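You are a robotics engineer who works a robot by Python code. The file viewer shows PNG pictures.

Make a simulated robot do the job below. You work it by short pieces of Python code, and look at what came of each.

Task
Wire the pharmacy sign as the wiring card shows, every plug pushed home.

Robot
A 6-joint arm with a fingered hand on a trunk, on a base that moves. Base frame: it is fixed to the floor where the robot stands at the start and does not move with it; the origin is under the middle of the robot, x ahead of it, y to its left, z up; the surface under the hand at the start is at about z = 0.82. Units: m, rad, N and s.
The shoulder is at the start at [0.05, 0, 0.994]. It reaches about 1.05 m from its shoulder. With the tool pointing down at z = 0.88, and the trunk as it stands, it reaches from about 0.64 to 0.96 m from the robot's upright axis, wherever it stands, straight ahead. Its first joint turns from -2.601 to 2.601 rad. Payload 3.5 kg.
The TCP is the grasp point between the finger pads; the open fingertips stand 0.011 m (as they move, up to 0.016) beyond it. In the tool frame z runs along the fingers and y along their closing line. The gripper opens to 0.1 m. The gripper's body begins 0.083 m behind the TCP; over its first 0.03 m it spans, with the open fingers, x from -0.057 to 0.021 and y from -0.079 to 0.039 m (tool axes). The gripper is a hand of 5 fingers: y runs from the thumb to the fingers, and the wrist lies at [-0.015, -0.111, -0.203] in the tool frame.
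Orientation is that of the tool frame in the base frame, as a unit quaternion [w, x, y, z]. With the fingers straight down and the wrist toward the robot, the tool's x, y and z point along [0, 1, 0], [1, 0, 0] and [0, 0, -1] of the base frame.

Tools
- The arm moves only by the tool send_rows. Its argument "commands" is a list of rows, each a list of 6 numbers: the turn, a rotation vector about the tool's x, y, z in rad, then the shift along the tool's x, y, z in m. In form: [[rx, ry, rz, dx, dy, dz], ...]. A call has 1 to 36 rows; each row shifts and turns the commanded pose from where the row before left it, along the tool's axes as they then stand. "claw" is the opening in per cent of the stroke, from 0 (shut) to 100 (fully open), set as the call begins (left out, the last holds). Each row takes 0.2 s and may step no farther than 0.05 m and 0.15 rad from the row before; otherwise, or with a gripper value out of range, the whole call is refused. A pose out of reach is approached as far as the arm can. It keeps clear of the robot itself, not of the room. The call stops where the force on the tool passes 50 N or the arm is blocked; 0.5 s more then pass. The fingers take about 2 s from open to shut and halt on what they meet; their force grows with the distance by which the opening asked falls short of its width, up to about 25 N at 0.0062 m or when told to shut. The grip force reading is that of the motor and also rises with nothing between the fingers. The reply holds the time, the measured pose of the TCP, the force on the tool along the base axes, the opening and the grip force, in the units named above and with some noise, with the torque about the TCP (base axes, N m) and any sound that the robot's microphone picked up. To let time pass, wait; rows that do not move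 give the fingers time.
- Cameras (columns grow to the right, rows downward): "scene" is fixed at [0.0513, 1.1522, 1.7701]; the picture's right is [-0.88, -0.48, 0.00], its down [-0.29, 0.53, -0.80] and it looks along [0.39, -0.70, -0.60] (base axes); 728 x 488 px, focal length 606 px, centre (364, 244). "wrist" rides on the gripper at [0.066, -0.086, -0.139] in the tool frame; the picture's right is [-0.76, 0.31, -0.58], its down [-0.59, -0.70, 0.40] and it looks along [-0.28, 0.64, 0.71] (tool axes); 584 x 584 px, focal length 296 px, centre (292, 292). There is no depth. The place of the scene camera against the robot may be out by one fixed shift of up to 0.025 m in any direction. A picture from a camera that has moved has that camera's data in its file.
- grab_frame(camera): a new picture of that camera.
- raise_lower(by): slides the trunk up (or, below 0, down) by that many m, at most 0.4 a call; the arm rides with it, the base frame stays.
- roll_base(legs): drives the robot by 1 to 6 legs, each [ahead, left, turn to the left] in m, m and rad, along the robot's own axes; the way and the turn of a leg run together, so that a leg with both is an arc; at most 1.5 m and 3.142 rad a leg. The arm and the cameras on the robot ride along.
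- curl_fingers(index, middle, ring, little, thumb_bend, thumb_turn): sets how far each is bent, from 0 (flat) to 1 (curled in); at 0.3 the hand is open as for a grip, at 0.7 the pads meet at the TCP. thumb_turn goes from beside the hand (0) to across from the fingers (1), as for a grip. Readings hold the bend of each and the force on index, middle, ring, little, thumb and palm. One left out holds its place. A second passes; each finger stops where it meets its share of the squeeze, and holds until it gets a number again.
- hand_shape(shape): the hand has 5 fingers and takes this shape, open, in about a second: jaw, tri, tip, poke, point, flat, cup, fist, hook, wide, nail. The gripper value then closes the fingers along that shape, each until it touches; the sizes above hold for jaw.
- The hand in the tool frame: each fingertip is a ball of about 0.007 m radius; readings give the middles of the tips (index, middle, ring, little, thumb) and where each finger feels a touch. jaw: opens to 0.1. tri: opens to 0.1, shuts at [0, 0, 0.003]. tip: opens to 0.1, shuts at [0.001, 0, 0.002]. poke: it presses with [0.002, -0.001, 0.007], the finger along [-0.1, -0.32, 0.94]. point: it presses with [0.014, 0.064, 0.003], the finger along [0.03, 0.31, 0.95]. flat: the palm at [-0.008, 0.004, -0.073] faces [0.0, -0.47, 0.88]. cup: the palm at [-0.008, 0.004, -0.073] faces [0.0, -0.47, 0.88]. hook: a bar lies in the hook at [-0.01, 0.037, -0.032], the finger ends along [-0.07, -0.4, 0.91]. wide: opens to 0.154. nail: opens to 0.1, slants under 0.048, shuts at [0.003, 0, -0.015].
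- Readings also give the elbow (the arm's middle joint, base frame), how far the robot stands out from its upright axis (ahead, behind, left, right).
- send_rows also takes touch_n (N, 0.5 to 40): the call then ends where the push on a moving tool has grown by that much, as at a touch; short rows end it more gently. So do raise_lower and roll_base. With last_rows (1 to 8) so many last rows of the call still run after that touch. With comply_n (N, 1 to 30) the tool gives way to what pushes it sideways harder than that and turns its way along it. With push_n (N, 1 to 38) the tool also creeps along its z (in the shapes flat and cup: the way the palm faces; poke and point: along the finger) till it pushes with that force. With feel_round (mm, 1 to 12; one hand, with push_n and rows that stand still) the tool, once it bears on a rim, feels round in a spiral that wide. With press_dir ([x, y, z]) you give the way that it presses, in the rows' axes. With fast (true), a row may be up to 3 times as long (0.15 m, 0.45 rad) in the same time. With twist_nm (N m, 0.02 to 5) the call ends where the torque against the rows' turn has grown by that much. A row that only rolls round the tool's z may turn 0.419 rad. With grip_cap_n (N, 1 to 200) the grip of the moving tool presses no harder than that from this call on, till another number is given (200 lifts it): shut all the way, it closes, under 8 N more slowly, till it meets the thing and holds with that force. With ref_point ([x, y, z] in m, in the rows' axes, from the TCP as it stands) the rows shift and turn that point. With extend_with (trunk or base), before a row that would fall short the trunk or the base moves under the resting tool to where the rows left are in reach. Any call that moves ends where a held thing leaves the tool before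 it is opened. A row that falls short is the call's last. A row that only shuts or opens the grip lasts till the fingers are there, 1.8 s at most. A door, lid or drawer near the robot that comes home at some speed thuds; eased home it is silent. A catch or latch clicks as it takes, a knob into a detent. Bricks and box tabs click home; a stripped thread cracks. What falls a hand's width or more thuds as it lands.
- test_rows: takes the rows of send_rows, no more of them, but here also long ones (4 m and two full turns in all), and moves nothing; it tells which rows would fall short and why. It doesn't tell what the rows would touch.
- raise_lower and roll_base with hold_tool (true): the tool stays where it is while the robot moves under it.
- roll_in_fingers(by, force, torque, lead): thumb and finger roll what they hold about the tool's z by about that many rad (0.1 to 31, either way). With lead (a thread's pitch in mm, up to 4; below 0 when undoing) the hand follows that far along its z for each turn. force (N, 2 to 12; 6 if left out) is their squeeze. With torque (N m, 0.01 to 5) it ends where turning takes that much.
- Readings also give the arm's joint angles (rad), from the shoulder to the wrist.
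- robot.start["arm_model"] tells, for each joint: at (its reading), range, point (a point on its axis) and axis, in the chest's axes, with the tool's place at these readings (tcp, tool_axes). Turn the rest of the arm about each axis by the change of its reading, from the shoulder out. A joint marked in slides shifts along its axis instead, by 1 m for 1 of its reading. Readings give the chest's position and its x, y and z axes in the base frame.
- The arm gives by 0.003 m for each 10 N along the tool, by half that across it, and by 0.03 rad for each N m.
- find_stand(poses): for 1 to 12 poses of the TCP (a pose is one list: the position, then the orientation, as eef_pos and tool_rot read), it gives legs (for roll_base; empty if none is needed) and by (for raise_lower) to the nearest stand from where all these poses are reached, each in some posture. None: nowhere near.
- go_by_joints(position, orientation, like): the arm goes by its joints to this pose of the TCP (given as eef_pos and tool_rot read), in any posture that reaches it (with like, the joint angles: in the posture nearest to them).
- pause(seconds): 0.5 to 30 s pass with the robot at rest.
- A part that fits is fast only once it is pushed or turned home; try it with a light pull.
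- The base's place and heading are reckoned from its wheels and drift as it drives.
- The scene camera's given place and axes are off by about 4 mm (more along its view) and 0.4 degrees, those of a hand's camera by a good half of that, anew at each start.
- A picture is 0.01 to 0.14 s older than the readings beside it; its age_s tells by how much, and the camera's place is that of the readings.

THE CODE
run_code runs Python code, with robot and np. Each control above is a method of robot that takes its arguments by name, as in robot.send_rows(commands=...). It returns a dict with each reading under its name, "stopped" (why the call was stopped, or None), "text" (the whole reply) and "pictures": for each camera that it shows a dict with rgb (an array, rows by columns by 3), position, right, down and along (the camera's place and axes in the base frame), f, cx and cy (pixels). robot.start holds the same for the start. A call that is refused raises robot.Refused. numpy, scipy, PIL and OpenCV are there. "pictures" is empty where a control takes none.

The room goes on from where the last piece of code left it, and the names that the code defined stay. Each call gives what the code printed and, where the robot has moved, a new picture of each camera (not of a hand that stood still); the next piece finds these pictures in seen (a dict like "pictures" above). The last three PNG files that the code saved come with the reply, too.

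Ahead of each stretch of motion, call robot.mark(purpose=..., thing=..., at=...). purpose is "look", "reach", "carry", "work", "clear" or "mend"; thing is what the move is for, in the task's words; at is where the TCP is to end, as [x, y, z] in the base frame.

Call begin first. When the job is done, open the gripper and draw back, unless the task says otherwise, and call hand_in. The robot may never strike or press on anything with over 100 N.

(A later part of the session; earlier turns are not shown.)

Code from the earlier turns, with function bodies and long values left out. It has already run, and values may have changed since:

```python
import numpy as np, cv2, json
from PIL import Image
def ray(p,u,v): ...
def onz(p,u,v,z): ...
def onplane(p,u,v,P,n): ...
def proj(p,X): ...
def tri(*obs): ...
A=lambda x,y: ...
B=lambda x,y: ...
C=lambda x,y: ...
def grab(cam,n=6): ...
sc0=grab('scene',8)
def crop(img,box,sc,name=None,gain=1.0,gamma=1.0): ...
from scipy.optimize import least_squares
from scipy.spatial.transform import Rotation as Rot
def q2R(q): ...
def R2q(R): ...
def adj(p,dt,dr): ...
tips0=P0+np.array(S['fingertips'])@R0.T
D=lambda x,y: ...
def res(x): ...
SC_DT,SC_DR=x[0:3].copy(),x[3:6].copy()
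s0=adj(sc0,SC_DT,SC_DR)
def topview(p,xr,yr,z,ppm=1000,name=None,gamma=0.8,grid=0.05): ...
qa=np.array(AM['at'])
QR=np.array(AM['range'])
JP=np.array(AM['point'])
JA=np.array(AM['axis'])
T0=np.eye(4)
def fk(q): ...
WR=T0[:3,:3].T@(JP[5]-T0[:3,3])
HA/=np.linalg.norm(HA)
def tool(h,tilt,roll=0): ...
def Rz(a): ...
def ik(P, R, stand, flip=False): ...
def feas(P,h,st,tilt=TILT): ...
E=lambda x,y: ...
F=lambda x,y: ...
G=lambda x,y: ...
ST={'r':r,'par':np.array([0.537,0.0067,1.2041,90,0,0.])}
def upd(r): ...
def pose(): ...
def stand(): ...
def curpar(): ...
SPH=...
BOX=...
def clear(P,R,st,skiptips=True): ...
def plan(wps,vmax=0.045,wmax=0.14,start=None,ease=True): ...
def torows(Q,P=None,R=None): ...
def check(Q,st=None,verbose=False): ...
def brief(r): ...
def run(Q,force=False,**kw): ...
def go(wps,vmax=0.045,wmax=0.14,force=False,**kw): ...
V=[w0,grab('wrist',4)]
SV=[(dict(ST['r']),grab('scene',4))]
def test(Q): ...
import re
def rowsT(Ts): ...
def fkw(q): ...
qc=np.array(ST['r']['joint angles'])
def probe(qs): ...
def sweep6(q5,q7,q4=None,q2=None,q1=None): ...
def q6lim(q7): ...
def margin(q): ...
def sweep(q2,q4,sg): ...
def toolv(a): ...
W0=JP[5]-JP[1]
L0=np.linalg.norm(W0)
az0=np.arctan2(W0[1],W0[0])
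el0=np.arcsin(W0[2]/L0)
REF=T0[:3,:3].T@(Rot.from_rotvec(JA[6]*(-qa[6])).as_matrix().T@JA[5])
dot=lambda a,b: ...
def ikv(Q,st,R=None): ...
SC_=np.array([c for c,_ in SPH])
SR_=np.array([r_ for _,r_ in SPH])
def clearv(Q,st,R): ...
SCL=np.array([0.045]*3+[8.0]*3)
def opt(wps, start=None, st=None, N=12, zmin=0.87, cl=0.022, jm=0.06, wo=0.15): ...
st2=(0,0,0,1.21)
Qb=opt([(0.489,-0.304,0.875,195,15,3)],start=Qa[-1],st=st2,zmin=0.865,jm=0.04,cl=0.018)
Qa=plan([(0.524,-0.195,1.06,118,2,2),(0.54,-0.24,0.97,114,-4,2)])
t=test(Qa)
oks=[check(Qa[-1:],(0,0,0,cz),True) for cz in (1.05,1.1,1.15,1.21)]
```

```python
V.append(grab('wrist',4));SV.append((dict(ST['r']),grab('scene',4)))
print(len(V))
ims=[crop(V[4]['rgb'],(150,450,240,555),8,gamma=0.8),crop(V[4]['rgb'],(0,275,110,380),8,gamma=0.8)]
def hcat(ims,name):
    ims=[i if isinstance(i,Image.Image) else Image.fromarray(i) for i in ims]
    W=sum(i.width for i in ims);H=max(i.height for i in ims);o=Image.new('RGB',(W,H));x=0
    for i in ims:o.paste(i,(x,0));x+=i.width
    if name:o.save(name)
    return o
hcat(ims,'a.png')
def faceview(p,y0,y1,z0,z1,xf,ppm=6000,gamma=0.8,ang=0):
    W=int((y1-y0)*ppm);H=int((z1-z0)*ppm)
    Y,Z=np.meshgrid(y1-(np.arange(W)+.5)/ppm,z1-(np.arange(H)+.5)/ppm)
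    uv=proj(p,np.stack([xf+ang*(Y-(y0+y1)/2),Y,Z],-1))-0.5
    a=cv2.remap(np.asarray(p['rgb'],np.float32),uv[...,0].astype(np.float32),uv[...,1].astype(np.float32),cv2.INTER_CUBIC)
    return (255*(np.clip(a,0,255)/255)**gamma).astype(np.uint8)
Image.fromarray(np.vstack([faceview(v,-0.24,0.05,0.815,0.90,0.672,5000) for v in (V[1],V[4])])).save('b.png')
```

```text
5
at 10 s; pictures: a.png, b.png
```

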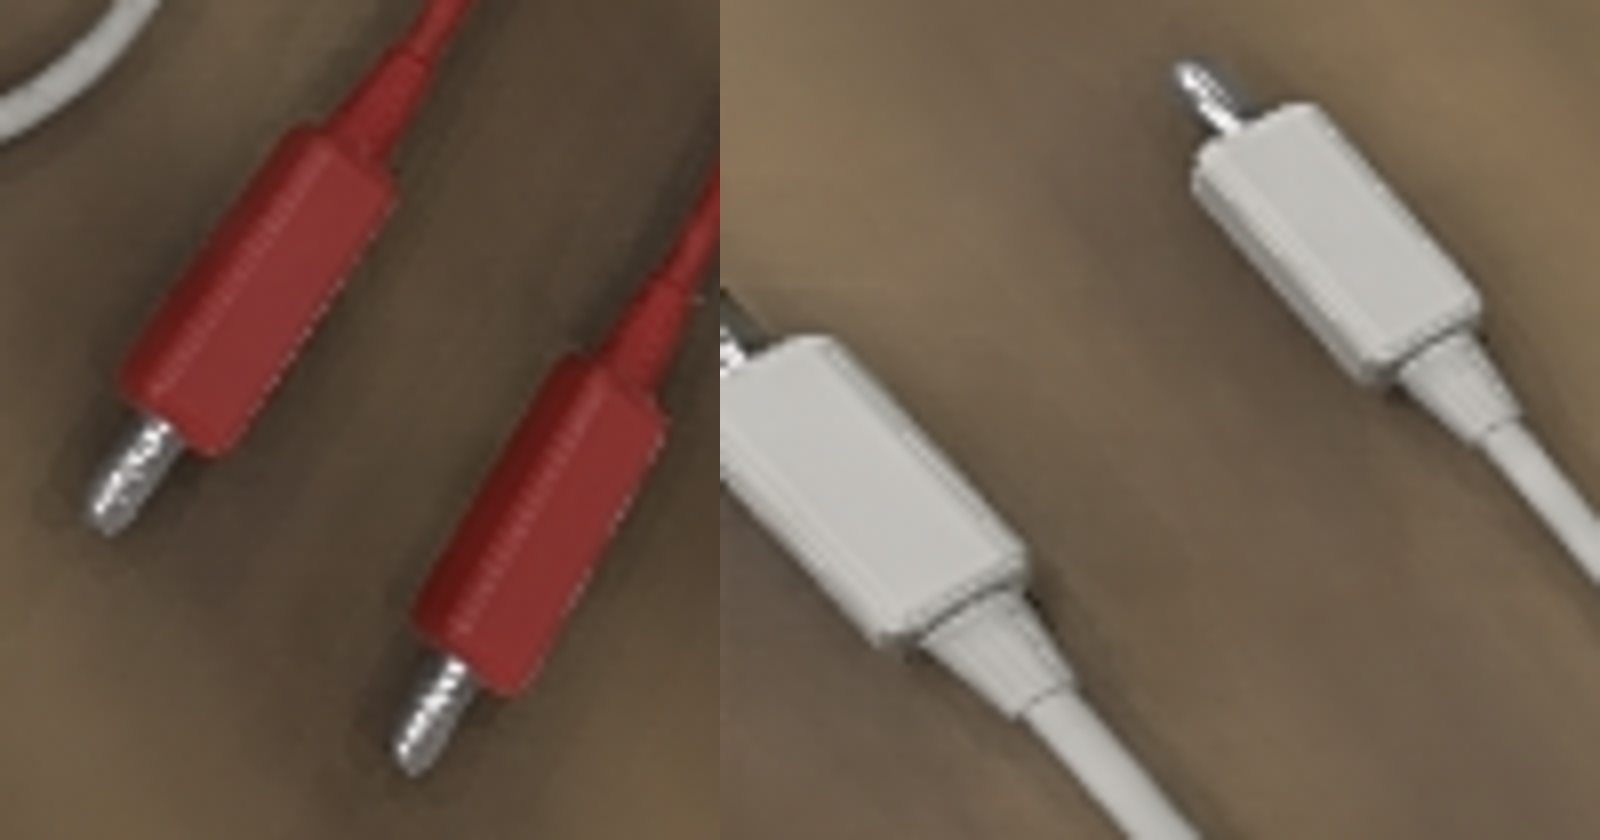

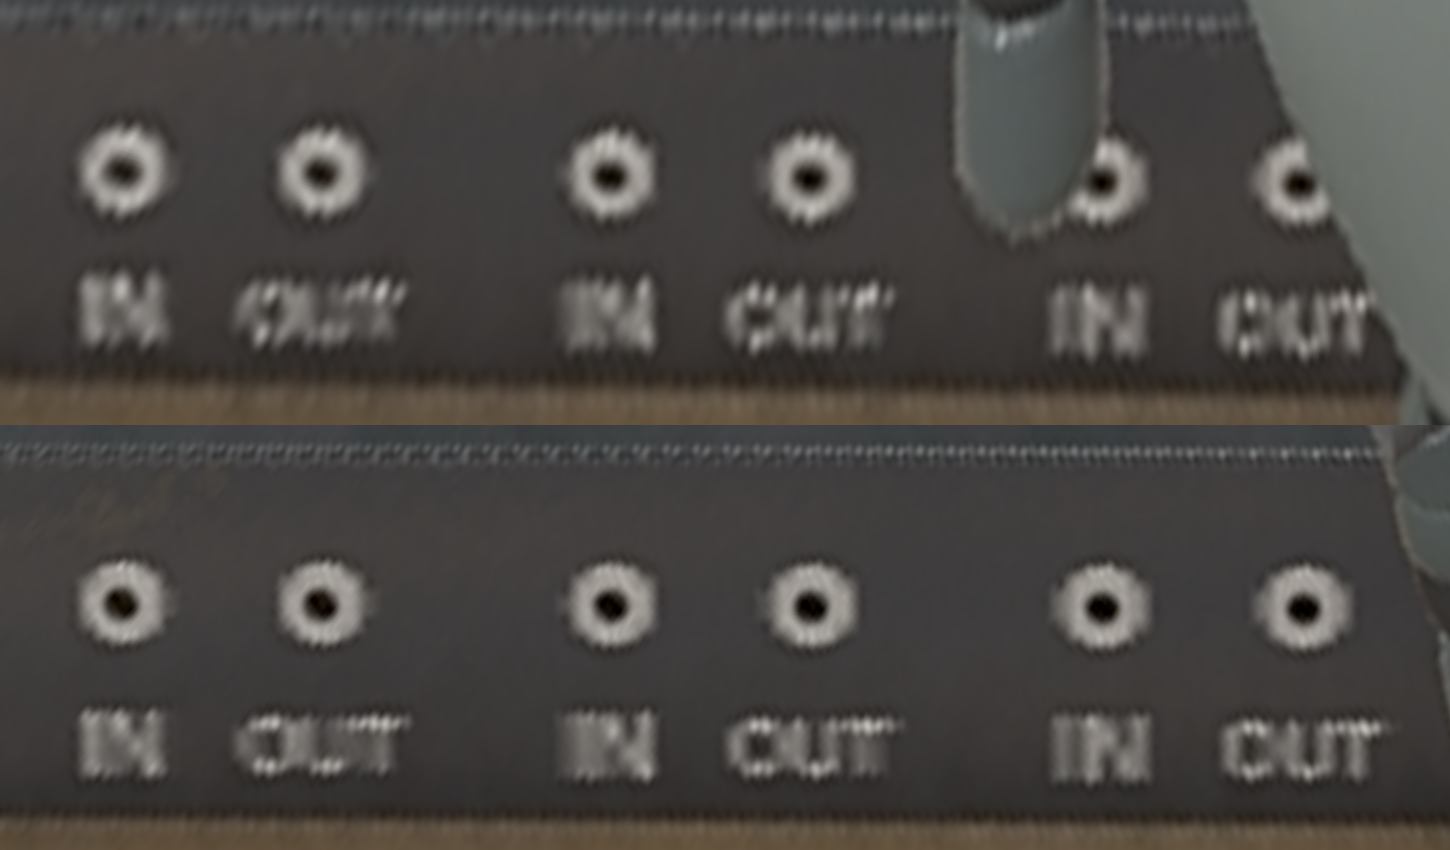

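```python
from scipy.ndimage import map_coordinates,gaussian_filter
CAL={'dt':np.zeros(3),'dr':np.zeros(3)}
def fix(p,dt=None,dr=None):
    dt=CAL['dt'] if dt is None else dt;dr=CAL['dr'] if dr is None else dr
    Cm=np.stack([p['right'],p['down'],p['along']],1);u,_,vt=np.linalg.svd(Cm);Cm=u@vt
    q=dict(p);q['position']=np.array(p['position'])+Cm@dt;C2=Cm@Rot.from_rotvec(dr).as_matrix()
    q['right'],q['down'],q['along']=C2.T;return q
def samp(img,uv):
    return map_coordinates(img,[uv[...,1]-0.5,uv[...,0]-0.5],order=1,mode='nearest')
def ring(p,X,search=0.005):
    g=np.asarray(p['rgb'],float).min(2);ppm=4000;h=0.0115;n=int((h+search)*ppm);m=int(h*ppm)
    a=np.arange(-n,n+1)/ppm;Y,Z=np.meshgrid(-a,-a);uv=proj(p,X+np.stack([0*Y,Y,Z],-1))
    if uv.min()<0 or uv[...,0].max()>g.shape[1] or uv[...,1].max()>g.shape[0] or (X-p['position'])@p['along']<0.02: return None,0,None
    im=samp(g,uv).astype(np.float32);b=np.arange(-m,m+1)/ppm;rr=np.hypot(*np.meshgrid(b,b))
    T=gaussian_filter(((rr<0.0086)&(rr>0.0033)).astype(np.float32),3)
    c=cv2.matchTemplate(im,T,cv2.TM_CCOEFF_NORMED);i,j=np.unravel_index(c.argmax(),c.shape)
    if min(i,j)==0 or max(i,j)==c.shape[0]-1: return None,0,None
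    di=0.5*(c[i-1,j]-c[i+1,j])/(c[i-1,j]-2*c[i,j]+c[i+1,j]);dj=0.5*(c[i,j-1]-c[i,j+1])/(c[i,j-1]-2*c[i,j]+c[i,j+1])
    Xn=X+np.array([0,-(j+dj-(n-m))/ppm,-(i+di-(n-m))/ppm]);return proj(p,Xn),float(c.max()),Xn
NAMES=['24V','12V','dIN','dOUT','dDUSK','duskOUT']+[l+s for l in ['P','H','A','R','M','A2','C','Y'] for s in('in','out')]
def sockets(g):
    x0,y0,z0,ang,pit,gap=g[:6];u=np.array([np.sin(ang),-np.cos(ang),0])
    s=list(g[6:12])+[i*pit+j*gap for i in range(8) for j in range(2)]
    return {n:np.array([x0,y0,z0])+u*v for n,v in zip(NAMES,s)}
GS=np.array([0.6752,0.3186,0.8656,-0.0082,0.0979,0.0395,-0.3143,-0.2692,-0.2088,-0.1676,-0.1256,-0.0656])
SK=sockets(GS)
def detect(p,SK,th=0.8):
    out={}
    for n,X in SK.items():
        uv,c,Xn=ring(p,X)
        if c>th: out[n]=(uv,c)
    return out
OB=[detect(fix(v),SK) for v in V];OS=detect(s0,SK,0.7)
for o in OB+[OS]: print({k:round(v[1],2) for k,v in o.items()})
def toolpts(r,ids=(0,4)): return np.array(r['eef_pos'])+np.array(r['fingertips'])[list(ids)]@q2R(r['tool_rot']).T
def ba(views,obs,osc,sig=0.25):
    nv=len(views)
    def f(x):
        s=adj(sc0,x[0:3],x[3:6]);K=sockets(x[12:24]);rr=[x[0:3]/0.015,x[3:6]/0.005,x[6:9]/0.0015,x[9:12]/0.003]
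        for i,(v,o) in enumerate(zip(views,obs)):
            e=x[24+6*i:30+6*i];p=adj(fix(v,x[6:9],x[9:12]),e[:3],e[3:]);rr+=[e[:3]/0.0004,e[3:]/0.001]
            rr+=[(proj(p,K[n])-uv)/sig for n,(uv,c) in o.items()]
        rr+=[(proj(s,K[n])-uv)/0.25 for n,(uv,c) in osc.items()]
        rr+=[(proj(s,tips0[0])-(407.5,101.9))/1.0,(proj(s,tips0[4])-(455.4,113.1))/1.0]
        return np.concatenate(rr)
    o=least_squares(f,np.r_[SC_DT,SC_DR,CAL['dt'],CAL['dr'],GS,np.zeros(6*nv)],x_scale=0.001)
    sd=np.sqrt(np.diag(np.linalg.inv(o.jac.T@o.jac)));print('rms',np.sqrt(np.mean(o.fun**2)),'max',np.abs(o.fun).max())
    print(o.x[:24]);print(sd[:24]);print(o.x[24:].reshape(-1,6));return o.x
xb=ba(V,OB,OS)
```

```text
{'Pout': 0.92, 'Hin': 0.93, 'Hout': 0.93, 'Ain': 0.94, 'Aout': 0.92, 'Rin': 0.93, 'Rout': 0.92, 'Min': 0.92, 'Mout': 0.91, 'A2in': 0.89, 'Yin': 0.85, 'Yout': 0.82}
{'dOUT': 0.89, 'dDUSK': 0.88, 'duskOUT': 0.92, 'Pin': 0.91, 'Pout': 0.9, 'Hin': 0.92, 'Hout': 0.92, 'Ain': 0.93, 'Aout': 0.96, 'Rin': 0.96, 'Rout': 0.97, 'Min': 0.96, 'Mout': 0.97, 'Yin': 0.96, 'Yout': 0.96}
{'dOUT': 0.89, 'dDUSK': 0.88, 'duskOUT': 0.92, 'Pin': 0.91, 'Pout': 0.91, 'Hin': 0.92, 'Hout': 0.93, 'Ain': 0.94, 'Aout': 0.96, 'Rin': 0.97, 'Rout': 0.97, 'Min': 0.97, 'Mout': 0.97, 'Yin': 0.96, 'Yout': 0.96}
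{'Aout': 0.95, 'Rin': 0.95, 'Rout': 0.95, 'Min': 0.95, 'Mout': 0.95, 'A2in': 0.95, 'A2out': 0.95, 'Cin': 0.93, 'Yout': 0.94}
{'Aout': 0.95, 'Rin': 0.95, 'Rout': 0.95, 'Min': 0.95, 'Mout': 0.95, 'A2in': 0.95, 'A2out': 0.95, 'Cin': 0.94, 'Yout': 0.94}
{'24V': 0.96, '12V': 0.96, 'dIN': 0.95, 'dOUT': 0.95, 'dDUSK': 0.94, 'duskOUT': 0.94, 'Pin': 0.89, 'Pout': 0.9, 'Hin': 0.86, 'Hout': 0.85, 'Ain': 0.83, 'Aout': 0.81, 'Rin': 0.86, 'Rout': 0.87, 'Min': 0.81, 'Mout': 0.78, 'A2in': 0.76, 'A2out': 0.8, 'Cin': 0.77, 'Cout': 0.78, 'Yin': 0.76}
rms 0.3022061173565798 max 1.214296473361287
[ 0.0107  0.003  -0.0079  0.004  -0.0006  0.0038  0.0004  0.0001 -0.0005 -0.0035 -0.0007  0.0025  0.6746  0.3175  0.8652 -0.0094  0.0979  0.0399 -0.3142
 -0.2693 -0.2094 -0.1674 -0.1257 -0.0657]
[0.0043 0.0033 0.0046 0.002  0.0037 0.0023 0.0011 0.0011 0.0011 0.0013 0.0019 0.0016 0.0014 0.0014 0.0014 0.0021 0.0002 0.0001 0.0011 0.001  0.0009 0.0006
 0.0005 0.0004]
[[-0.0001 -0.      0.     -0.0002  0.0003  0.0005]
 [-0.     -0.0001  0.0001 -0.0004 -0.      0.0001]
 [-0.     -0.0001  0.     -0.0004  0.     -0.0001]
 [ 0.      0.0001 -0.0001  0.0005  0.0001 -0.0005]
 [ 0.0001  0.0001 -0.0001  0.0007 -0.0001 -0.0004]]
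at 10 s; pictures: none, as the robot has not moved
```

```python
def setcal(x):
    global SC_DT,SC_DR,GS,SK,s0
    SC_DT,SC_DR=x[0:3].copy(),x[3:6].copy();CAL['dt'],CAL['dr']=x[6:9].copy(),x[9:12].copy();GS=x[12:24].copy();SK=sockets(GS);s0=adj(sc0,SC_DT,SC_DR)
setcal(xb)
from scipy.spatial import ConvexHull
DIM=np.array([0.026,0.013,0.012,0.011])
def parts(dim):
    L,W,H,B=dim;c=0.0012
    body=np.array([[sx*(L/2-a*c),sy*(W/2-b*c),sz*(H/2-d*c)] for sx in(-1,1) for sy in(-1,1) for sz in(-1,1) for a,b,d in((0,1,1),(1,0,1),(1,1,0))])
    th=np.linspace(0,2*np.pi,12,endpoint=False);circ=lambda x,r:np.stack([x+0*th,r*np.cos(th),r*np.sin(th)],1)
    return body,np.vstack([circ(-L/2,0.0042),circ(-L/2-0.011,0.0028)]),np.vstack([circ(L/2,0.00275),circ(L/2+B-0.0015,0.00275),circ(L/2+B,0.0016)])
def plugR(h,pitch=0,roll=0): return Rot.from_euler('ZYX',[h,-pitch,roll],degrees=True).as_matrix()
def hull(p,pts,P,R):
    uv=proj(p,P+pts@R.T);return uv[ConvexHull(uv).vertices]
def sdf(poly,U):
    e=np.roll(poly,-1,0)-poly;n=np.stack([e[:,1],-e[:,0]],1);n/=np.linalg.norm(n,axis=1)[:,None]+1e-12
    return (U@n.T-dot(poly,n)).max(1)
def alpha(img,col):
    a=np.asarray(img,float);R,G,B=a[...,0],a[...,1],a[...,2]
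    if col=='w': return np.clip((B-72)/55,0,1)*np.clip((B/(R+1)-0.62)/0.15,0,1)
    if col=='r': return np.clip((R-1.3*G-5)/45,0,1)
    if col=='b': return np.clip((B-R+20)/65,0,1)
    if col=='y': return np.clip(((R+G)/2-1.6*B-12)/55,0,1)
def window(p,P,R,col,pad=6,mask=None,dim=None):
    b,s,t=parts(DIM if dim is None else dim);hb=hull(p,b,P,R);ht=hull(p,t,P,R);hs=hull(p,s,P,R)
    Hh,Ww=p['rgb'].shape[:2];lo=np.maximum(0,np.floor(hb.min(0)-pad)).astype(int);hi=np.minimum([Ww,Hh],np.ceil(hb.max(0)+pad)).astype(int)
    u,v=np.meshgrid(np.arange(lo[0],hi[0]),np.arange(lo[1],hi[1]));U=np.stack([u.ravel(),v.ravel()],1)
    k=(sdf(hb,U+.5)<pad)&~((sdf(ht,U+.5)<1.5)&(col=='w'))
    if mask is not None: k&=~mask[U[:,1],U[:,0]]
    U=U[k];return U+.5,alpha(p['rgb'],col)[U[:,1],U[:,0]]
def resid(p,U,al,P,R,dim,sg=0.45,col='w'):
    b,s,t=parts(dim);d=np.minimum(sdf(hull(p,b,P,R),U),sdf(hull(p,s,P,R),U))
    return 1/(1+np.exp(np.clip(d/sg,-30,30)))-al
def show(p,P,R,sc=7,half=45,name=None,gamma=0.8,extra=()):
    c=proj(p,P).astype(int);box=(int(c[0]-half),int(c[1]-half),int(c[0]+half),int(c[1]+half));a=np.array(crop(p['rgb'],box,sc,gamma=gamma))
    for pts in parts(DIM):
        cv2.polylines(a,[np.round((hull(p,pts,P,R)-box[:2])*sc*16).astype(np.int32)],True,(0,255,0),1,cv2.LINE_AA,4)
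    for X in extra:
        u=(proj(p,X)-box[:2])*sc;cv2.drawMarker(a,(int(u[0]),int(u[1])),(255,0,255),0,14,1)
    if name: Image.fromarray(a).save(name)
    return a
items=[('r',0.489,-0.304,195,(0,1,4)),('r',0.4995,-0.345,195,(0,1,4)),('b',0.5676,0.003,-33,(0,1,4)),('b',0.5397,-0.03,-33,(0,1,4)),('w',0.497,-0.1355,96,(0,1,4)),('w',0.455,-0.141,96,(0,1)),('w',0.465,-0.045,-77,(0,1)),('w',0.433,-0.056,-77,(0,1)),('y',0.603,0.217,83,(0,1))]
FV=[fix(v) for v in V]
x=np.r_[DIM[:3],0.822,np.concatenate([[i[1],i[2],i[3]] for i in items])]
for sg in (1.2,0.5):
    Wn=[[window(FV[j],np.r_[x[4+3*k:6+3*k],x[3]+x[2]/2],plugR(x[6+3*k]),it[0],pad=4) for j in it[4]] for k,it in enumerate(items)]
    f=lambda x:np.concatenate([resid(FV[j],*w,np.r_[x[4+3*k:6+3*k],x[3]+x[2]/2],plugR(x[6+3*k]),np.r_[x[:3],DIM[3]],sg) for k,it in enumerate(items) for j,w in zip(it[4],Wn[k])])
    x=least_squares(f,x,x_scale=np.r_[[0.001]*4,[0.001,0.001,2]*len(items)],diff_step=None,max_nfev=25).x
    print(x[:4]);print(x[4:].reshape(-1,3))
DIM[:3]=x[:3];PL=x[4:].reshape(-1,3);ZP=x[3]+x[2]/2
hcat([show(FV[4],np.r_[PL[k,:2],ZP],plugR(PL[k,2]),half=36) for k in (0,2,4)],'a.png');
```

```text
[0.027  0.0113 0.0107 0.8213]
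[[  0.488   -0.3071 193.4197]
 [  0.4975  -0.3479 193.4435]
 [  0.566    0.0031 -38.1147]
 [  0.539   -0.0293 -35.5224]
 [  0.4959  -0.1358  96.6961]
 [  0.4542  -0.1405  96.9181]
 [  0.4639  -0.0433 -80.2214]
 [  0.4319  -0.0547 -76.1318]
 [  0.6024   0.2153  72.4251]]
[0.0271 0.0114 0.0107 0.821 ]
[[  0.4881  -0.3071 193.435 ]
 [  0.4977  -0.348  193.3318]
 [  0.5661   0.0031 -37.5493]
 [  0.5391  -0.0293 -35.1349]
 [  0.4959  -0.1357  96.7491]
 [  0.4542  -0.1404  96.7952]
 [  0.464   -0.0441 -80.0485]
 [  0.4319  -0.055  -76.2274]
 [  0.6025   0.2154  72.5067]]
at 10 s; pictures: a.png
```

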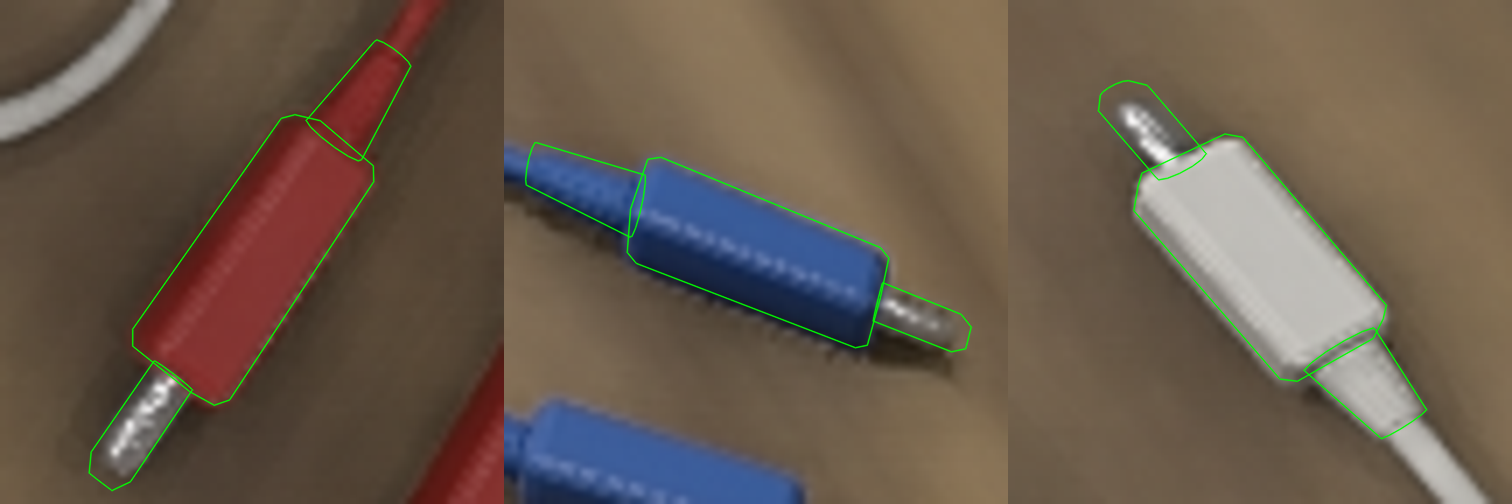

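```python
ZT=0.821;DIM[3]=0.0098
BOX[0]=((0.38,-0.45,0.79),(0.755,0.71,ZT),'table')
def gpose(x,y,h,tilt,roll,z,back=0.002):
    # TCP such that the pinch point lies over the plug, its centre at height z
    R=tool(h,tilt,roll);d=np.array([np.cos(np.radians(h)),np.sin(np.radians(h)),0])
    return np.r_[np.array([x,y,z])-d*back-R@PINCH,h,tilt,roll]
PINCH=np.array([0.0002,-0.0006,0.003])
g=gpose(*PL[0],16,2,0.858)
Qb=opt([g],zmin=0.855,jm=0.035,cl=0.017);check(Qb,verbose=True);t=test(Qb)
if 'every row' in t['text']:
    r=run(Qb);V.append(grab('wrist',4))
    show(fix(V[-1]),np.r_[PL[0,:2],ZP],plugR(PL[0,2]),half=70,name='a.png')
```

```text
rows 12 margin 0.042 joint 5 row 11 clear (0.012, 'side', 13) row 11 max joint step 0.12
[  0.539  -0.242   0.966 118.502  -3.108   2.024] [ 0.64  1.49  0.    0.02  0.56 -1.22 -1.28] (0.0998, 'letters', 6)
[  0.534  -0.246   0.956 125.83   -1.227   2.24 ] [ 0.66  1.48  0.    0.04  0.59 -1.31 -1.4 ] (0.0878, 'side', 13)
[  0.53   -0.25    0.946 133.164   0.656   2.474] [ 0.67  1.46  0.    0.06  0.61 -1.41 -1.51] (0.0703, 'side', 13)
[  0.525  -0.254   0.936 140.506   2.542   2.734] [ 0.68  1.45  0.    0.08  0.6  -1.5  -1.61] (0.0557, 'side', 13)
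[  0.52   -0.257   0.925 147.854   4.431   3.019] [ 0.68  1.43  0.    0.09  0.58 -1.58 -1.7 ] (0.0444, 'side', 13)
[  0.516  -0.26    0.915 155.211   6.324   3.318] [ 0.67  1.42  0.    0.11  0.55 -1.66 -1.79] (0.0366, 'side', 13)
[  0.511  -0.264   0.905 162.578   8.218   3.603] [ 0.66  1.4   0.    0.13  0.5  -1.73 -1.88] (0.0319, 'side', 13)
[  0.506  -0.268   0.895 169.957  10.111   3.808] [ 0.65  1.39  0.    0.15  0.45 -1.79 -1.97] (0.0296, 'side', 13)
[  0.502  -0.274   0.885 177.344  11.996   3.834] [ 0.64  1.37  0.    0.16  0.39 -1.85 -2.07] (0.0283, 'side', 13)
[  0.497  -0.284   0.874 184.72   13.857   3.465] [ 0.63  1.36  0.    0.18  0.32 -1.9  -2.18] (0.0251, 'side', 13)
[  0.493  -0.297   0.865 190.564  15.303   2.657] [ 0.63  1.35  0.    0.19  0.25 -1.94 -2.27] (0.018, 'side', 13)
[  0.491  -0.306   0.861 193.435  16.      2.   ] [ 0.63  1.34  0.    0.2   0.22 -1.96 -2.32] (0.012, 'side', 13)
every row is in reach
fingertips at the last pose, as now bent (base frame): [[0.484, -0.284, 0.857], [0.509, -0.312, 0.89], [0.527, -0.311, 0.894], [0.537, -0.309, 0.9], [0.495, -0.327, 0.859]]
rows 12 margin 0.042 joint 5 row 11 clear (0.012, 'side', 13) row 11 max joint step 0.12
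t 12.5 stop: None | pose [ 0.4895 -0.3042  0.8606] [193.3  15.9   1.6] F [-0.7, -0.8, -0.6] gap 0.0288 grip 0.1 ff 0.1 0.0 {}
at 13 s; pictures: scene, wrist, a.png
```

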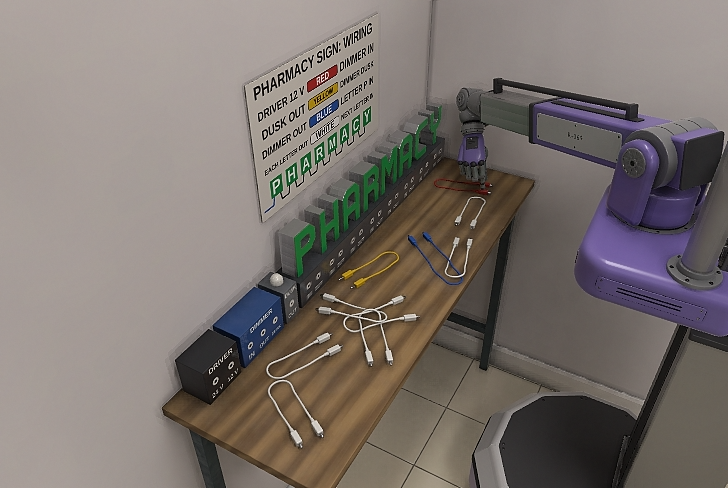

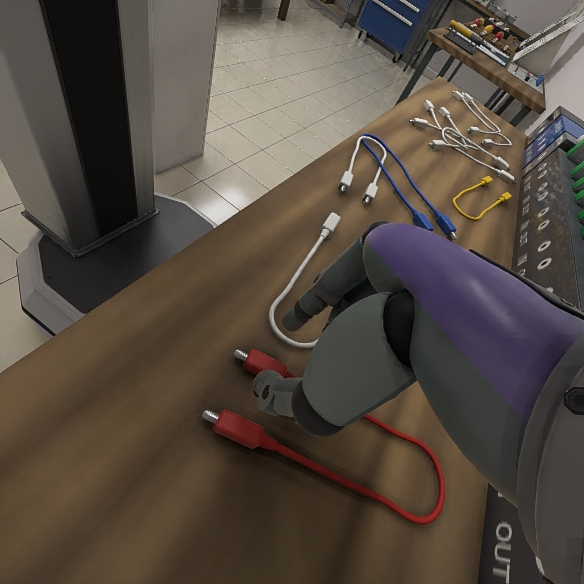

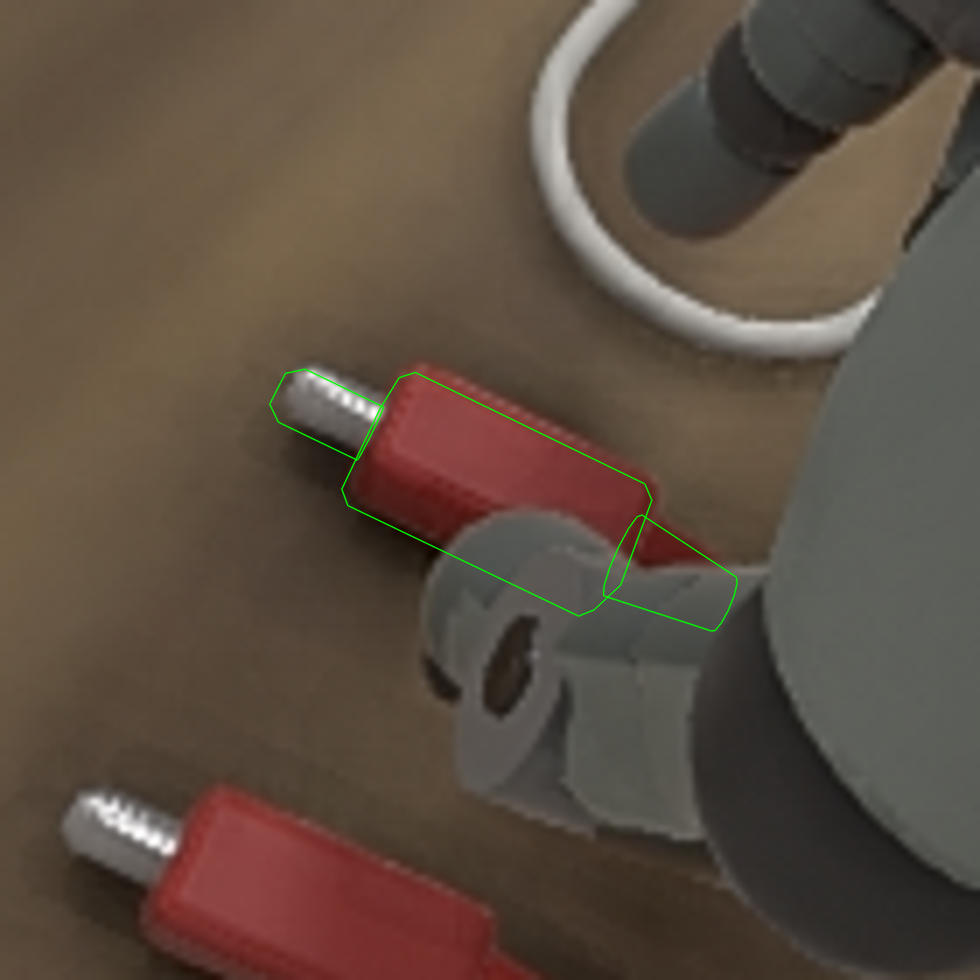

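```python
p=fix(V[-1])
crop(p['rgb'],(0,0,300,370),3.2,'a.png',gamma=0.8)
for uv in [(156,175),(203,156),(213,221),(285,20)]: print(uv,onz(p,*uv,0))
def handmask(p=None):
    m=np.zeros((584,584),np.uint8)
    cv2.fillPoly(m,[np.array([(250,385),(255,372),(266,367),(280,374),(300,376),(305,350),(325,325),(322,312),(300,329),(288,332),(280,320),(300,295),(325,265),(362,235),(375,220),(584,220),(584,584),(520,584),(515,505),(440,430),(416,382),(340,435),(315,437),(295,420),(268,416),(256,407)],np.int32)],1)
    return cv2.dilate(m,np.ones((3,3),np.uint8)).astype(bool)
HM=handmask()
def fitplug(views,col,x,y,h,z=None,mask=None,freez=False):
    xx=np.array([x,y,h,ZP if z is None else z])
    for sg,pad in ((2,9),(1,6),(0.5,4)):
        Wn=[window(p,np.r_[xx[:2],xx[3]],plugR(xx[2]),col,pad=pad,mask=mask if p['rgb'].shape[0]==584 else None) for p in views]
        z0=xx[3]
        f=lambda a:np.concatenate([resid(p,*w,np.r_[a[:2],a[3]],plugR(a[2]),DIM,sg) for p,w in zip(views,Wn)]+[[(a[3]-z0)*(1 if freez else 1e5)]])
        o=least_squares(f,xx,x_scale=[0.001,0.001,2,0.001],max_nfev=25);xx=o.x
    return xx,round(float(np.sqrt(np.mean(o.fun**2))),3)
for k in (0,1):
    print(fitplug([p],'r',*PL[k],mask=HM),fitplug([p,FV[4],FV[1]],'r',*PL[k],mask=HM,freez=True),PL[k])
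```

```text
(156, 175) [-0.4446  0.4709  0.    ]
(203, 156) [-0.4338  0.7758  0.    ]
(213, 221) [-0.0888  0.4594  0.    ]
(285, 20) [-1.6201  3.3932  0.    ]
(array([  0.4883,  -0.3059, 191.6255,   0.8264]), 0.074) (array([  0.4881,  -0.3066, 192.6231,   0.8278]), 0.08) [  0.4881  -0.3071 193.435 ]
(array([  0.4979,  -0.3465, 192.7441,   0.8264]), 0.087) (array([  0.4976,  -0.347 , 192.9958,   0.8283]), 0.087) [  0.4977  -0.348  193.3318]
at 13 s; pictures: a.png
```

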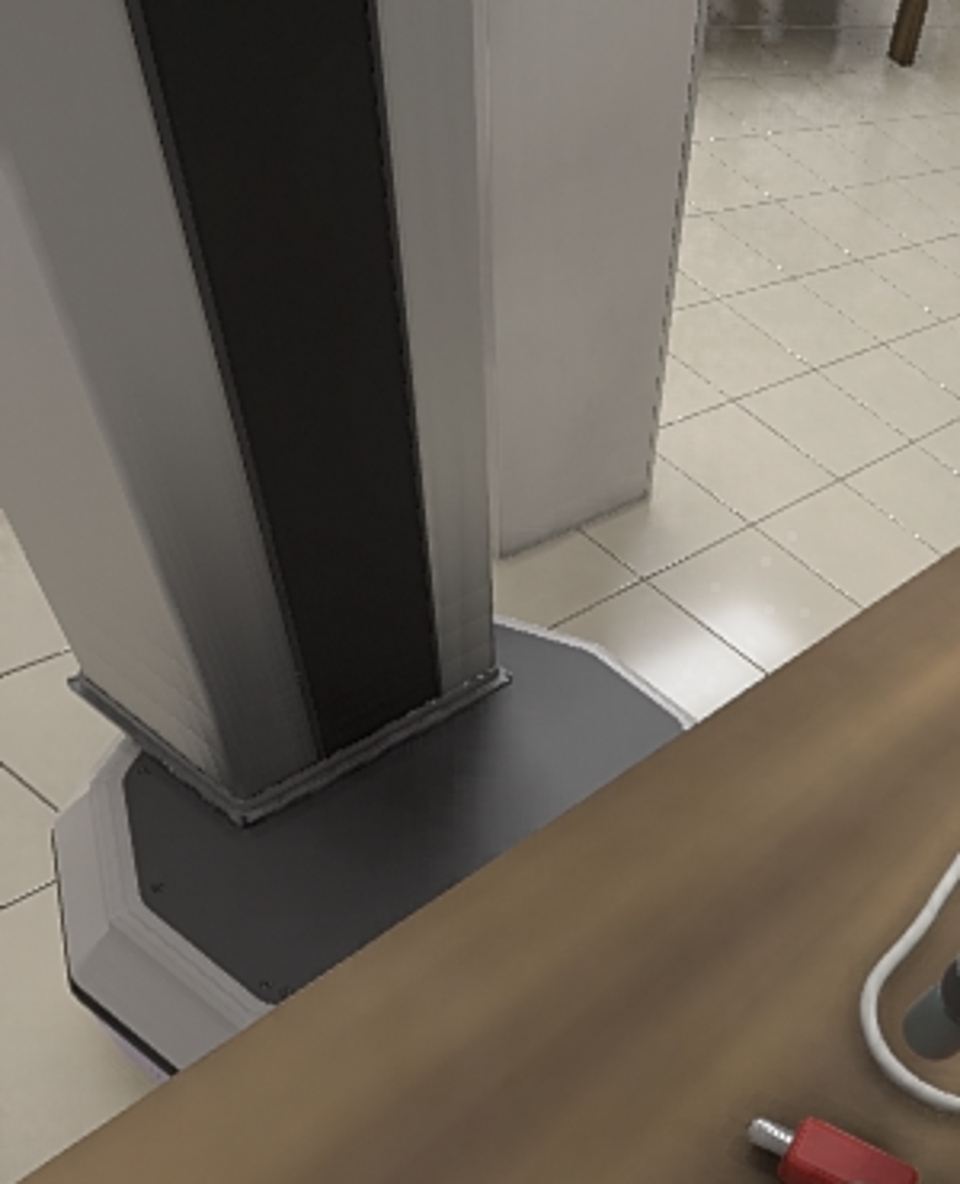

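```python
pl=np.array([0.4881,-0.3066,192.8])
Q=np.array([gpose(*pl,16,2,z) for z in (0.846,0.837,0.833,0.831,0.829,0.827,0.825)])
r=run(Q,touch_n=2.0);print(r['text'])
P,R=pose();print(toolpts(r))
```

```text
rows 7 margin 0.061 joint 5 row 0 clear (0.0114, 'side', 13) row 0 max joint step 0.01
t 14.8 stop: stopped in row 7: the force on the tool changed by as much as was asked; the commanded pose now lies on the row's line, as far along as the tool got | pose [ 0.492  -0.3064  0.8318] [192.8  15.8   2.2] F [-0.2, 1.4, 0.0] gap 0.0291 grip 0.0 ff 0.0 0.0 {}
clock: 14.8
eef_pos: [0.492, -0.3064, 0.8318]
tool_rot: [-0.134, -0.108, 0.984, -0.034]
ft_force: [-0.2, 1.4, 0.0]
torque: [-0.01, 0.03, -0.04]
finger_gap: 0.0291
grasp_force: 0.0
shape: tip
bend: [0.56, 0.91, 0.94, 0.96, 0.58, 1.0]
finger forces: [0.0, 0.0, 0.1, 0.1, 0.0, 0.0]
fingertips: [[0.0002, 0.0218, 0.0043], [-0.0075, -0.0119, -0.0323], [-0.0242, -0.0167, -0.0415], [-0.0324, -0.0157, -0.049], [0.0002, -0.0231, 0.0029]]
joint angles: [0.634, 1.299, 0.0, 0.206, 0.223, -1.922, -2.325]
elbow: [0.5055, -0.3348, 1.0562]
joints allow a turn about the tool's z of: [4.712, -0.175]
trunk travel left (down, up): [-0.707, 0.003]
robot x, y, heading: [0.0012, 0.0004, 0.005]
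stands out: [0.645, 0.31, 0.31, 0.454]
chest position: [0.0012, 0.0004, 1.2112]
chest axes: [[1.0, 0.0, -0.0006], [0.0, 1.0, 0.0002], [0.0006, -0.0002, 1.0]]
stopped in row 7: the force on the tool changed by as much as was asked; the commanded pose now lies on the row's line, as far along as the tool got
[[ 0.4859 -0.2856  0.8269]
 [ 0.4962 -0.3292  0.8299]]
at 15 s; pictures: scene, wrist
```

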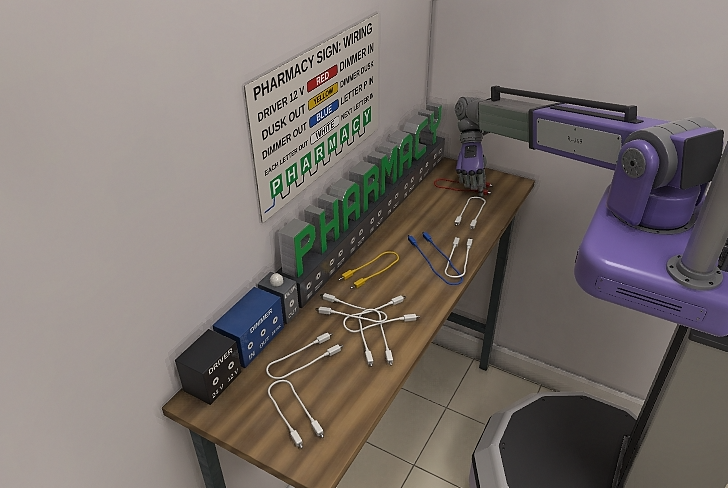

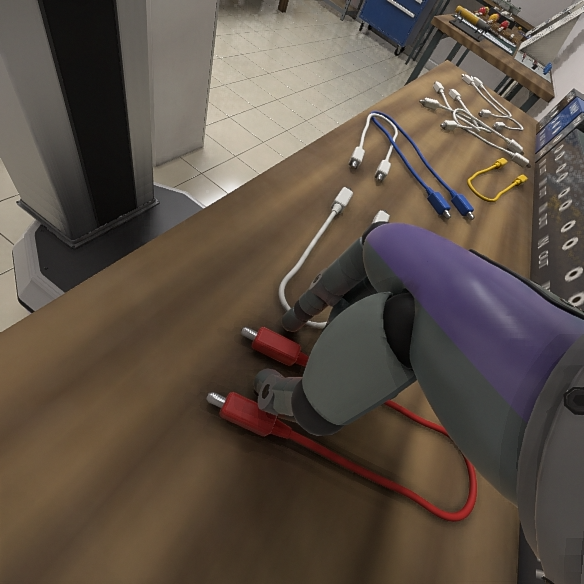

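```python
ZT=0.8203;ZP=ZT+0.0056
V.append(grab('wrist',3))
print(fitplug([fix(V[-1])],'r',*pl,mask=HM))
g=gpose(*pl,16,1.2,0.8272)
r=run(np.array([g,g,g,g]),claw=0);print(r['text']);print(toolpts(r))
V.append(grab('wrist',3))
hcat([show(fix(v),np.r_[pl[:2],ZP],plugR(pl[2]),half=55) for v in V[-2:]],'a.png');
```

```text
(array([  0.4889,  -0.3064, 192.958 ,   0.8259]), 0.096)
rows 4 margin 0.077 joint 5 row 0 clear (0.0088, 'side', 13) row 0 max joint step 0.00
t 16.1 stop: None | pose [ 0.4919 -0.3054  0.8329] [193.   16.1   1.5] F [0.1, -2.5, 5.4] gap 0.0194 grip 0.9 ff 0.5 5.8 {'mean force': [0.79, -2.01, 5.28]}
clock: 16.1
eef_pos: [0.4919, -0.3054, 0.8329]
tool_rot: [-0.138, -0.11, 0.984, -0.029]
ft_force: [0.1, -2.5, 5.4]
mean force: [0.79, -2.01, 5.28]
torque: [-0.08, -0.02, -0.04]
finger_gap: 0.0194
grasp_force: 0.9
shape: tip
bend: [0.67, 0.91, 0.94, 0.96, 0.66, 1.0]
finger forces: [0.5, 0.1, 0.1, 0.0, 5.8, 0.0]
fingertips: [[0.0003, 0.012, 0.0026], [-0.0075, -0.0119, -0.0323], [-0.0242, -0.0167, -0.0415], [-0.0324, -0.0157, -0.049], [0.0006, -0.0126, 0.0027]]
touch: [[0.0014, 0.0061, 0.0029], -, -, -, [-0.0046, -0.0137, 0.0115]]
joint angles: [0.635, 1.299, 0.0, 0.209, 0.229, -1.932, -2.323]
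elbow: [0.5085, -0.3348, 1.0563]
joints allow a turn about the tool's z of: [4.712, -0.175]
trunk travel left (down, up): [-0.707, 0.003]
robot x, y, heading: [0.0012, 0.0004, 0.005]
stands out: [0.646, 0.31, 0.31, 0.456]
chest position: [0.0009, 0.0004, 1.2113]
chest axes: [[1.0, 0.0, -0.0004], [0.0, 1.0, 0.0002], [0.0004, -0.0002, 1.0]]
[[ 0.4882 -0.294   0.8302]
 [ 0.4934 -0.318   0.8308]]
at 16 s; pictures: scene, wrist, a.png
```

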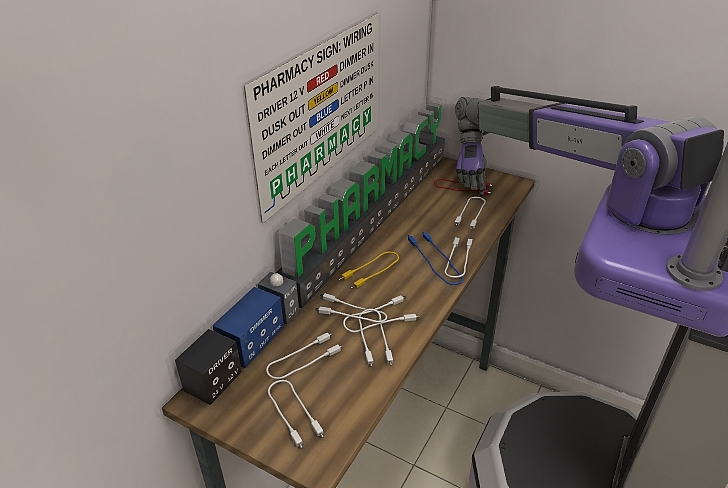

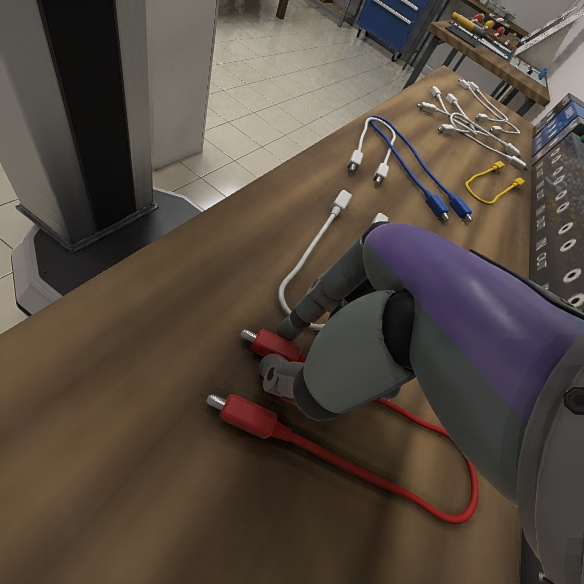

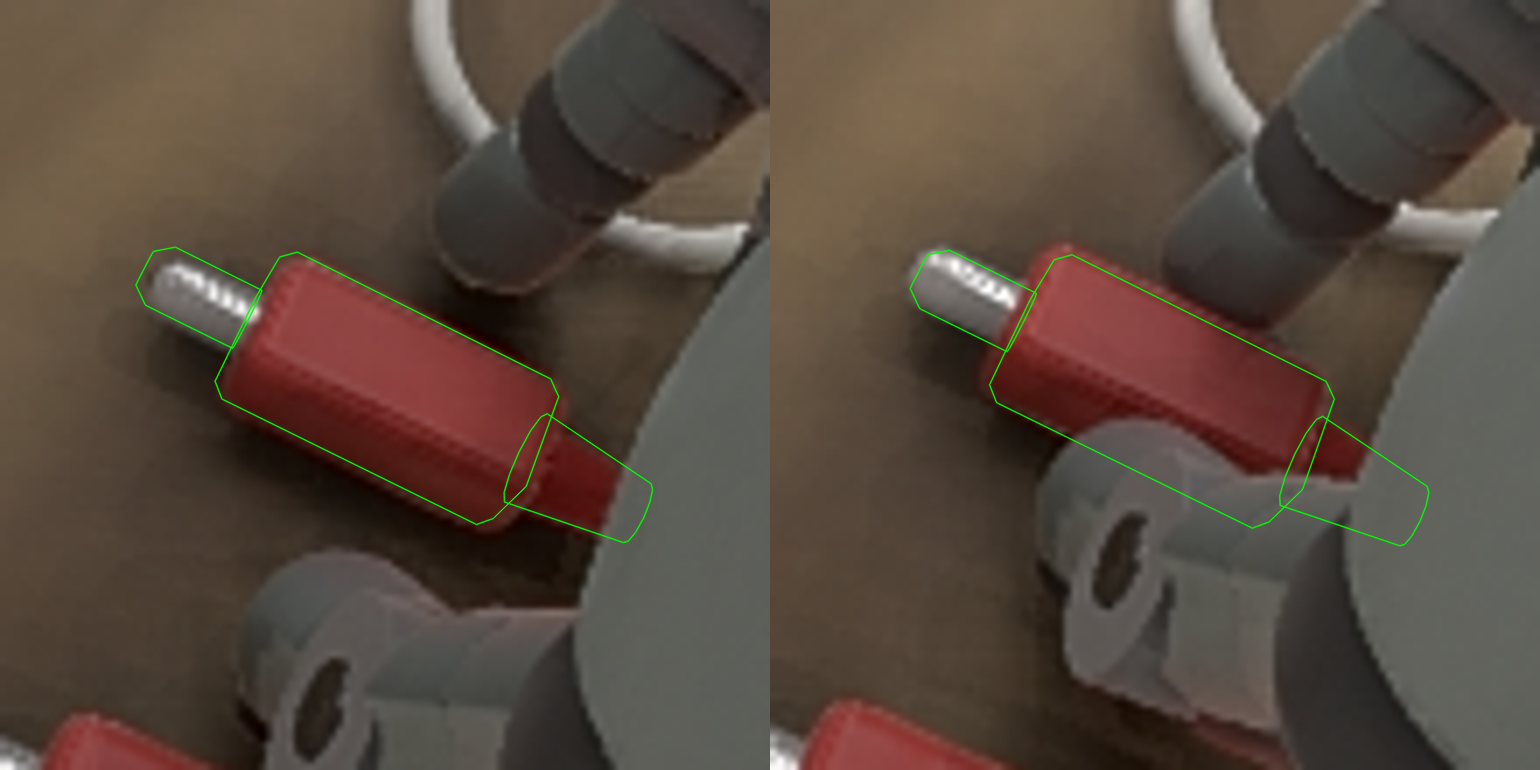

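```python
r=robot.grab_frame(camera='wrist');print(r['text'])
```

```text
taken
at 16 s; pictures: none, as the robot has not moved
```

```python
r=upd(robot.pause(seconds=0.5));print(r['text']);print(toolpts(r))
V.append(grab('wrist',3))
hcat([show(fix(v),np.r_[pl[:2],ZP],plugR(pl[2]),half=55) for v in V[-2:]],'a.png');
```

```text
clock: 16.6
eef_pos: [0.4905, -0.3053, 0.8312]
tool_rot: [-0.139, -0.109, 0.984, -0.026]
ft_force: [-0.4, -1.0, 0.8]
mean force: [0.03, -0.98, 3.42]
torque: [0.0, -0.04, 0.02]
finger_gap: 0.0084
grasp_force: 14.1
shape: tip
bend: [0.66, 0.93, 0.96, 0.98, 0.67, 1.0]
finger forces: [19.4, 0.0, 0.0, 0.0, 20.7, 0.0]
fingertips: [[0.0036, 0.0131, 0.0031], [-0.0093, -0.0131, -0.0342], [-0.0232, -0.0171, -0.0447], [-0.0332, -0.0169, -0.0521], [0.0013, -0.0076, 0.0016]]
touch: [[0.0021, 0.0087, 0.0034], -, -, -, [0.0006, -0.0033, 0.0016]]
joint angles: [0.635, 1.295, 0.0, 0.209, 0.23, -1.932, -2.325]
elbow: [0.5051, -0.3321, 1.0515]
trunk travel left (down, up): [-0.707, 0.003]
robot x, y, heading: [0.0012, 0.0004, 0.005]
stands out: [0.646, 0.31, 0.31, 0.456]
chest position: [0.0011, 0.0004, 1.2112]
chest axes: [[1.0, 0.0001, -0.0006], [-0.0001, 1.0, 0.0002], [0.0006, -0.0002, 1.0]]
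[[ 0.4834 -0.2935  0.829 ]
 [ 0.4905 -0.3131  0.8302]]
at 17 s; pictures: scene, wrist, a.png
```

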